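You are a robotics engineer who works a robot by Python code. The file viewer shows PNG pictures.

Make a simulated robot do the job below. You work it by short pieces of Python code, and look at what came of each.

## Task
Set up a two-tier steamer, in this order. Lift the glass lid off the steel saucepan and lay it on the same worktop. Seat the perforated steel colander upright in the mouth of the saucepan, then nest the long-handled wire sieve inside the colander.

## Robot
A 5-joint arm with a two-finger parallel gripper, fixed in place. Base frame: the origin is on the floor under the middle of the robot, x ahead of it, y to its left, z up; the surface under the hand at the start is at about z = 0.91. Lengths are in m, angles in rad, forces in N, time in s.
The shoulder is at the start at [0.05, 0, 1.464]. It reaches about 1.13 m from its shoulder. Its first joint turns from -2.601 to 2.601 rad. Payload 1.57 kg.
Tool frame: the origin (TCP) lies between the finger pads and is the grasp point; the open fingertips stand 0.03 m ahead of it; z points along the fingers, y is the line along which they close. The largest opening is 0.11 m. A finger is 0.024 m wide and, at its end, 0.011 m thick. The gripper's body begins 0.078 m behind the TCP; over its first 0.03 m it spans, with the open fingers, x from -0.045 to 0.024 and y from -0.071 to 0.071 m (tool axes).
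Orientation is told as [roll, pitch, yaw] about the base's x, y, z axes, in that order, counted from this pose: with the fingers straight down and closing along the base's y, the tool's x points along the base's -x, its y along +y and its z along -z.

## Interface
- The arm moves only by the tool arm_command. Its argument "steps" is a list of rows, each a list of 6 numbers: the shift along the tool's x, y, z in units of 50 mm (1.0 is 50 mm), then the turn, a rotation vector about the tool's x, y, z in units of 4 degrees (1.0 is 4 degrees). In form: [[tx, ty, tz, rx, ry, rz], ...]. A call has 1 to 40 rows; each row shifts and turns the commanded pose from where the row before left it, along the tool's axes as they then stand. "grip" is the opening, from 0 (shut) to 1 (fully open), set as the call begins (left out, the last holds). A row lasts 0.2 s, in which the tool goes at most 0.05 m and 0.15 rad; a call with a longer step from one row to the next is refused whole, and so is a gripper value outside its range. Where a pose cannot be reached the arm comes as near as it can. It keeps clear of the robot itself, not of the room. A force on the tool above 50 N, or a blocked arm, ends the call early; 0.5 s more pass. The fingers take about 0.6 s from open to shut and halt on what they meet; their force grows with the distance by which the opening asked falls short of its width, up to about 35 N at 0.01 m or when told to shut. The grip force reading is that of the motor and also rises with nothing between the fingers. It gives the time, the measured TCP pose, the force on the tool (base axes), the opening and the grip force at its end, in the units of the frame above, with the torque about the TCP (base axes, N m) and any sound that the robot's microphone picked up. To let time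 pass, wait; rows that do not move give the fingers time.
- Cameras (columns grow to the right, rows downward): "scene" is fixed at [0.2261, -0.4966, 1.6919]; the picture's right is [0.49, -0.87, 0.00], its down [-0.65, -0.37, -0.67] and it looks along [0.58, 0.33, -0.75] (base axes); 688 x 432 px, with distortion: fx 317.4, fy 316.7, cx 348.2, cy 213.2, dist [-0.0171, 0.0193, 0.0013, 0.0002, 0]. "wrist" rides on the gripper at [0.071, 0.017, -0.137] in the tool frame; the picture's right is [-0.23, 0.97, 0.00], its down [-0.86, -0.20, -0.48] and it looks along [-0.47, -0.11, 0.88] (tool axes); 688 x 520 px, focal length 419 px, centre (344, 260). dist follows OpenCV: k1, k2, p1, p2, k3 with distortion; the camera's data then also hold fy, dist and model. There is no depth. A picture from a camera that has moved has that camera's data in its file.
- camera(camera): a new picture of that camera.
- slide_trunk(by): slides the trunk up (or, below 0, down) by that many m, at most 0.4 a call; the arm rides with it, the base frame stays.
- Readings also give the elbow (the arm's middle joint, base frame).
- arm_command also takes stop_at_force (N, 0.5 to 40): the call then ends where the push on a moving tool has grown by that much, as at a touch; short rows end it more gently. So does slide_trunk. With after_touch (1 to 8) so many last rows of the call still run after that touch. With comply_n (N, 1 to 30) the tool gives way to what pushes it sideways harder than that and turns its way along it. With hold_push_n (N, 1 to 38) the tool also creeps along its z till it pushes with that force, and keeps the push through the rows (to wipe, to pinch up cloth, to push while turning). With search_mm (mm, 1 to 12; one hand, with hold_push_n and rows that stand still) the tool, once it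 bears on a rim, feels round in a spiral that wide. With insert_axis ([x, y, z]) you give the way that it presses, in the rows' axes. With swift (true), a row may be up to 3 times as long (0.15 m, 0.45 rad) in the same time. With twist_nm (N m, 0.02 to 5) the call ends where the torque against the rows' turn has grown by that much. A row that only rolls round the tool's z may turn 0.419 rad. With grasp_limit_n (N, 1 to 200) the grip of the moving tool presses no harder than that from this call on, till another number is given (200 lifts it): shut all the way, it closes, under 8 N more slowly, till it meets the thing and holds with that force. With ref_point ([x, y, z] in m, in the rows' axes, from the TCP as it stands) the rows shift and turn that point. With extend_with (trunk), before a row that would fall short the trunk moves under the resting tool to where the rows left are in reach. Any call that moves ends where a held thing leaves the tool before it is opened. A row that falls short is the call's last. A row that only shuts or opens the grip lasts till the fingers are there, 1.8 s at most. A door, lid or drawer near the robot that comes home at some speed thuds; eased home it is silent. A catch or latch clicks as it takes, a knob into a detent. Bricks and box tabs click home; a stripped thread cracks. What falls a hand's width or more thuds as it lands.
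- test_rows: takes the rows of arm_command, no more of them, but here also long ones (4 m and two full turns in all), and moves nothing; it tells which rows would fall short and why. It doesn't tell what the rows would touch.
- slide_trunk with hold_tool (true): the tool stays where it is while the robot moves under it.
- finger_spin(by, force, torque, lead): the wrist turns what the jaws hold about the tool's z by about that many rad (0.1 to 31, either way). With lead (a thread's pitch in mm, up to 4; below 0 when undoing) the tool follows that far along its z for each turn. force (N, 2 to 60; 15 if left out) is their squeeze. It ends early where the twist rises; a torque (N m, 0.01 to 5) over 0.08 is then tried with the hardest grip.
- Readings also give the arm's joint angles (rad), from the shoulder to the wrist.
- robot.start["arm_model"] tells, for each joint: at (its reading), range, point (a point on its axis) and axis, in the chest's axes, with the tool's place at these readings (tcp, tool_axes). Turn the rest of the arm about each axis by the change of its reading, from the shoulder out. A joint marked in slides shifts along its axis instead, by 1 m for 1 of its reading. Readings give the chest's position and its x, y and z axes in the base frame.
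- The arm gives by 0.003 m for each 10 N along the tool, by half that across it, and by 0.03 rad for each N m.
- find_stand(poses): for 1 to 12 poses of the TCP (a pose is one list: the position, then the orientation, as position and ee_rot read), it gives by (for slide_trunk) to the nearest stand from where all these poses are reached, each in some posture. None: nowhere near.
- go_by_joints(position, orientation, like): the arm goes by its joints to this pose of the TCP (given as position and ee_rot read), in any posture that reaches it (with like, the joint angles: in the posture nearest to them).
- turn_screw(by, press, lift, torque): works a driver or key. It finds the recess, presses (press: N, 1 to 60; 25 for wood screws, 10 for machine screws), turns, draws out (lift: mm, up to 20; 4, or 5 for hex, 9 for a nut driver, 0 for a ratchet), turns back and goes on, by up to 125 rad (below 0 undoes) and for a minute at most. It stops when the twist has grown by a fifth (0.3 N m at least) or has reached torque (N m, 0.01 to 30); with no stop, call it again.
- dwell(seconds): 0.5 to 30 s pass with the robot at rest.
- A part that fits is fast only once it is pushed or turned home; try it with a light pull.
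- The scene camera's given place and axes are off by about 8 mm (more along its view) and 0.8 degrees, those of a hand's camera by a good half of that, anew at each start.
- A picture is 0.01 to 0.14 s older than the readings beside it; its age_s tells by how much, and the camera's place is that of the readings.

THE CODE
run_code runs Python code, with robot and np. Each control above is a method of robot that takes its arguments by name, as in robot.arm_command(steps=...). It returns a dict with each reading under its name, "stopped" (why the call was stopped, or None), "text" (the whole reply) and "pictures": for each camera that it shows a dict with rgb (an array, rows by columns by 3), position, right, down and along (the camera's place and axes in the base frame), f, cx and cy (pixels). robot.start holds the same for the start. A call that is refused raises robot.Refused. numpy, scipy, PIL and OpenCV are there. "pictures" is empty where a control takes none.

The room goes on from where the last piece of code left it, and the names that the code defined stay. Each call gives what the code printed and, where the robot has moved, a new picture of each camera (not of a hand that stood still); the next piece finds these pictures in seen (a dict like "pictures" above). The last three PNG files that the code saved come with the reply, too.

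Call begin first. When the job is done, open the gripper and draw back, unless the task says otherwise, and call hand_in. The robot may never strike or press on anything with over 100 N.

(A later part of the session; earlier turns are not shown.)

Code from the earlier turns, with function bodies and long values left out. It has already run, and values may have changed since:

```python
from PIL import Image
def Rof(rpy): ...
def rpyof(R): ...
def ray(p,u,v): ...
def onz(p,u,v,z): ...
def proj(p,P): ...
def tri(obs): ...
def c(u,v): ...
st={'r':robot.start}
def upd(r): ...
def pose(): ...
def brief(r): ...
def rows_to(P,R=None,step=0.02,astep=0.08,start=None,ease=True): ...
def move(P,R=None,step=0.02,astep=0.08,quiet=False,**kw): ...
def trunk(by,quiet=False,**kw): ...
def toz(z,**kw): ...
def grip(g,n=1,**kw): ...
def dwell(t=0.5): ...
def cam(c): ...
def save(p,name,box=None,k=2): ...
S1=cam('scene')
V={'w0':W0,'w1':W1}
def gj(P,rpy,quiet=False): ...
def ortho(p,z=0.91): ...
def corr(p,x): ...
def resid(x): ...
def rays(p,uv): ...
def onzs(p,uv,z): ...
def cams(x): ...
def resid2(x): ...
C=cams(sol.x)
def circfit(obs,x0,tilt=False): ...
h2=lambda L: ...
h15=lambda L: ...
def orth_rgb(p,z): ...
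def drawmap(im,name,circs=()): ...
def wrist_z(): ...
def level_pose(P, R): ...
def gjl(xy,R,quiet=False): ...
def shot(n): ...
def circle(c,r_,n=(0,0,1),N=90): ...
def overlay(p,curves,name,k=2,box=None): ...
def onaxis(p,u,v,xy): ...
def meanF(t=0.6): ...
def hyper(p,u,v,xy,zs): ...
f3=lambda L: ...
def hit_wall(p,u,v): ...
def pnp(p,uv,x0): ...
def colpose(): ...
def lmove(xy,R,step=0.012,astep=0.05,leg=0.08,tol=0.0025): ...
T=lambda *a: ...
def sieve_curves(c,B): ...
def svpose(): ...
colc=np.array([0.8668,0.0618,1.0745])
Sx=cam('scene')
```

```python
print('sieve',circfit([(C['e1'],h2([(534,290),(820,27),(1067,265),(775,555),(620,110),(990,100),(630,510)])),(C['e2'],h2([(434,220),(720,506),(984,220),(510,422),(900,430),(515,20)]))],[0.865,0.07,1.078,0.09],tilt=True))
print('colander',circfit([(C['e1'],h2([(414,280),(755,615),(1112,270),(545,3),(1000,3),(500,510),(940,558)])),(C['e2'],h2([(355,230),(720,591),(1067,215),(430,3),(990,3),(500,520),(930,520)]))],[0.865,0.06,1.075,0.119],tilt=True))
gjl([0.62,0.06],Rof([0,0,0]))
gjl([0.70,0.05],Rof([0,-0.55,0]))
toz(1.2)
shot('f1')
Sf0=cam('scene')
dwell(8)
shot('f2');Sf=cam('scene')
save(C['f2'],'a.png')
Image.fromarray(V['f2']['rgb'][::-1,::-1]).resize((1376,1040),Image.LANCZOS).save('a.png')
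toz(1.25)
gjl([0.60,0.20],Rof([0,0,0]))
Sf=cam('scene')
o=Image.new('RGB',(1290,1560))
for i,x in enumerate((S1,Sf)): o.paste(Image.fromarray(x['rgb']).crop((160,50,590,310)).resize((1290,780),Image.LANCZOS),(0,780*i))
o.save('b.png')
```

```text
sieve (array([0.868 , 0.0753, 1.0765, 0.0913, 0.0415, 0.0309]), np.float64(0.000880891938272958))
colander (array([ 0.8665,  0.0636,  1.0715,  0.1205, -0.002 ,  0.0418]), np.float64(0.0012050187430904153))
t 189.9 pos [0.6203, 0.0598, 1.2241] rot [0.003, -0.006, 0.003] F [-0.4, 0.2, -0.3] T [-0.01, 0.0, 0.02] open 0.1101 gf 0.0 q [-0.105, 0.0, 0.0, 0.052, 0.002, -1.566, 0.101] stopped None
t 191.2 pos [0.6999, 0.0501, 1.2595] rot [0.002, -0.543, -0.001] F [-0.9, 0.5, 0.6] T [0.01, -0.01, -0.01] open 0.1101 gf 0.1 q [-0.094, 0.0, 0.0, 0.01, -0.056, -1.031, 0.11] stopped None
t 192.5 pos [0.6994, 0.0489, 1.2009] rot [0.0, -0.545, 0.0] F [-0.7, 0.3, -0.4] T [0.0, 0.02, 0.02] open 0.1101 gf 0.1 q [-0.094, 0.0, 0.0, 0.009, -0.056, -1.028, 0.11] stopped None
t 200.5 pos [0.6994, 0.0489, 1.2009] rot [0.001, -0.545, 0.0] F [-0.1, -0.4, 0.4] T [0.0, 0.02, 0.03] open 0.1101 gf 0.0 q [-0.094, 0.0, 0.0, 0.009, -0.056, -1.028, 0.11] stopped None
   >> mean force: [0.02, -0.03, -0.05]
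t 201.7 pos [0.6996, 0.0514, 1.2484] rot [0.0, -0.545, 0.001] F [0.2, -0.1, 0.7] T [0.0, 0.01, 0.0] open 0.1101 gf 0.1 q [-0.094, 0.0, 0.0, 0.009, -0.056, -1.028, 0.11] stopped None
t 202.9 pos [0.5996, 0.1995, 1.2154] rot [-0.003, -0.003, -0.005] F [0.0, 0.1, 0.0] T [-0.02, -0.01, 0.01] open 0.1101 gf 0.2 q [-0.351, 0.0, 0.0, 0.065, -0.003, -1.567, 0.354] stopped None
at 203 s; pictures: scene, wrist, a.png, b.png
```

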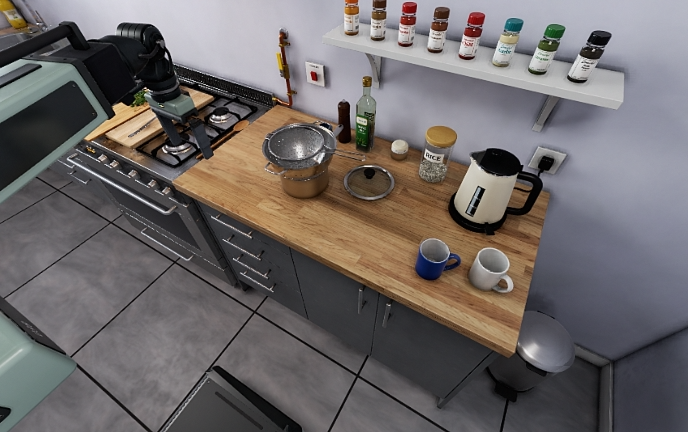

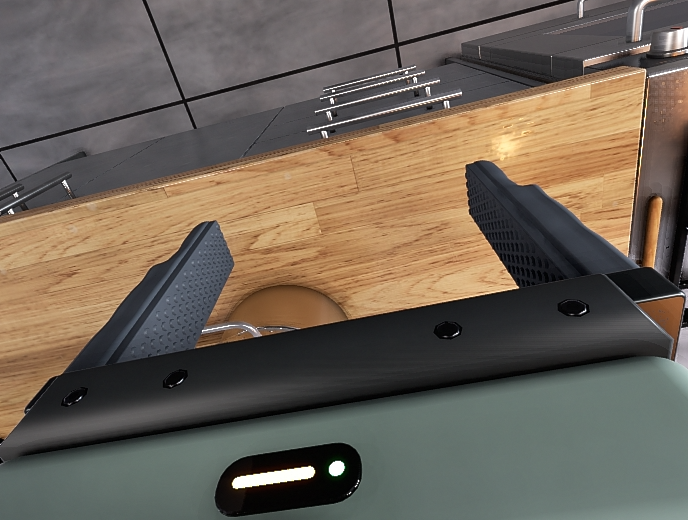

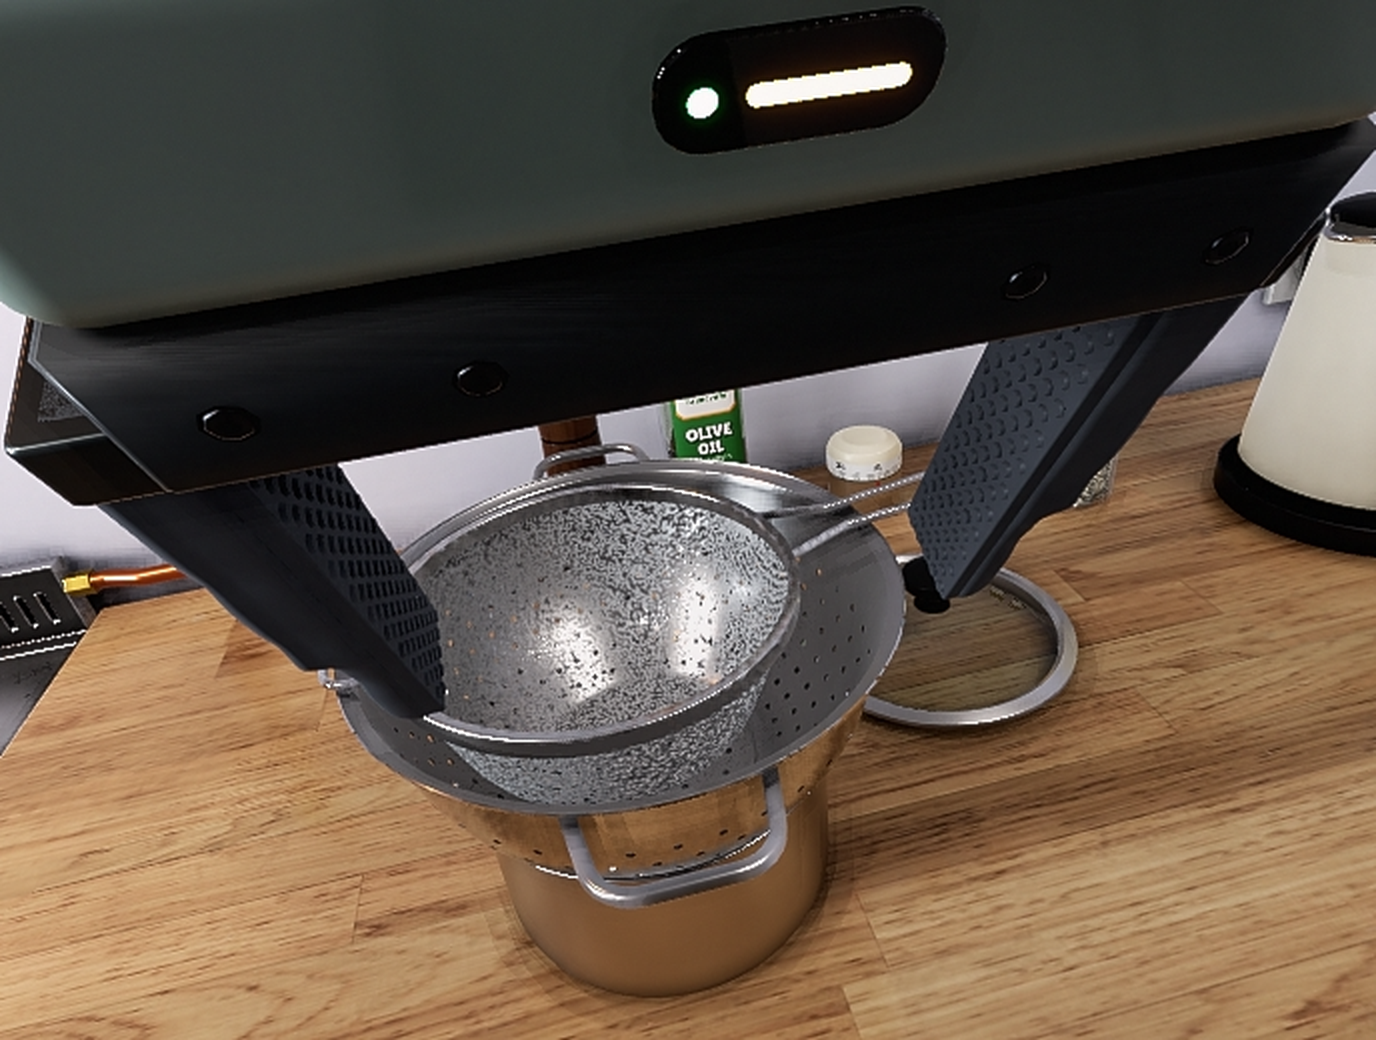

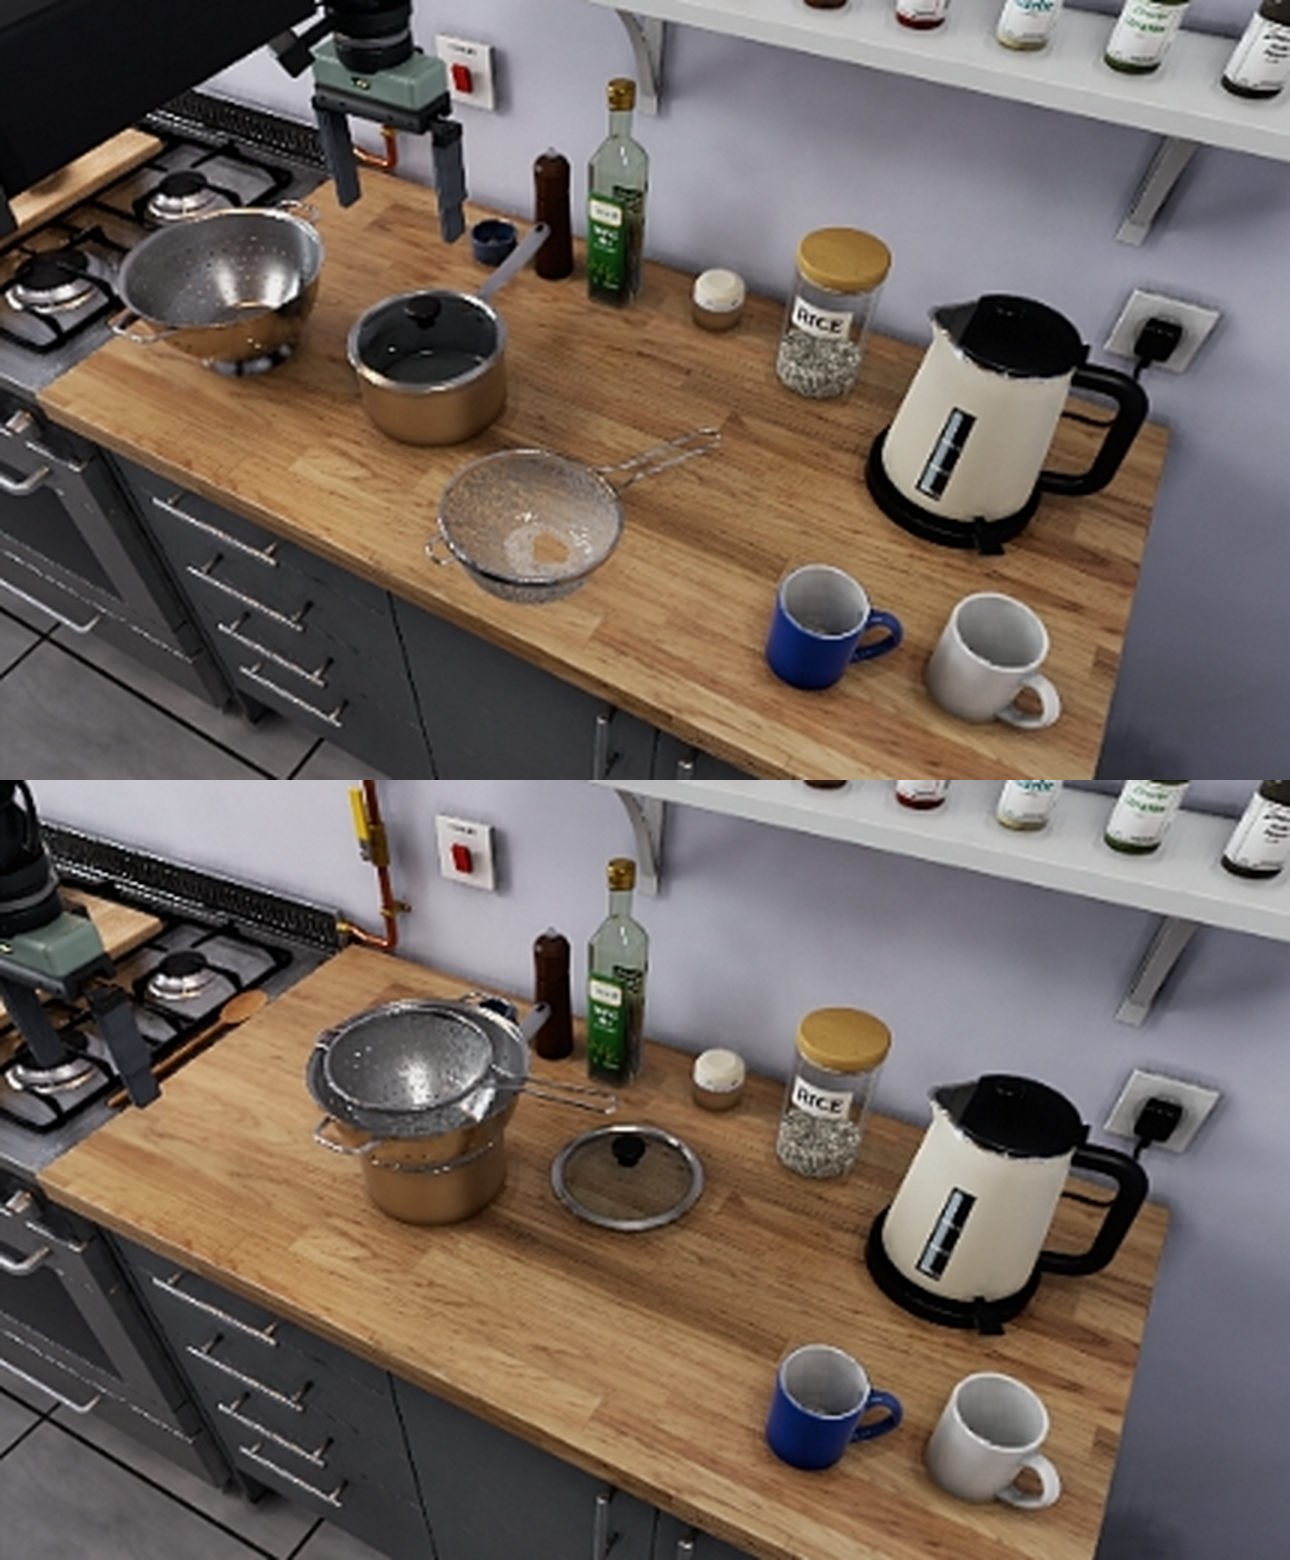

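Request:
hand_in()

```text
Handed in.
```

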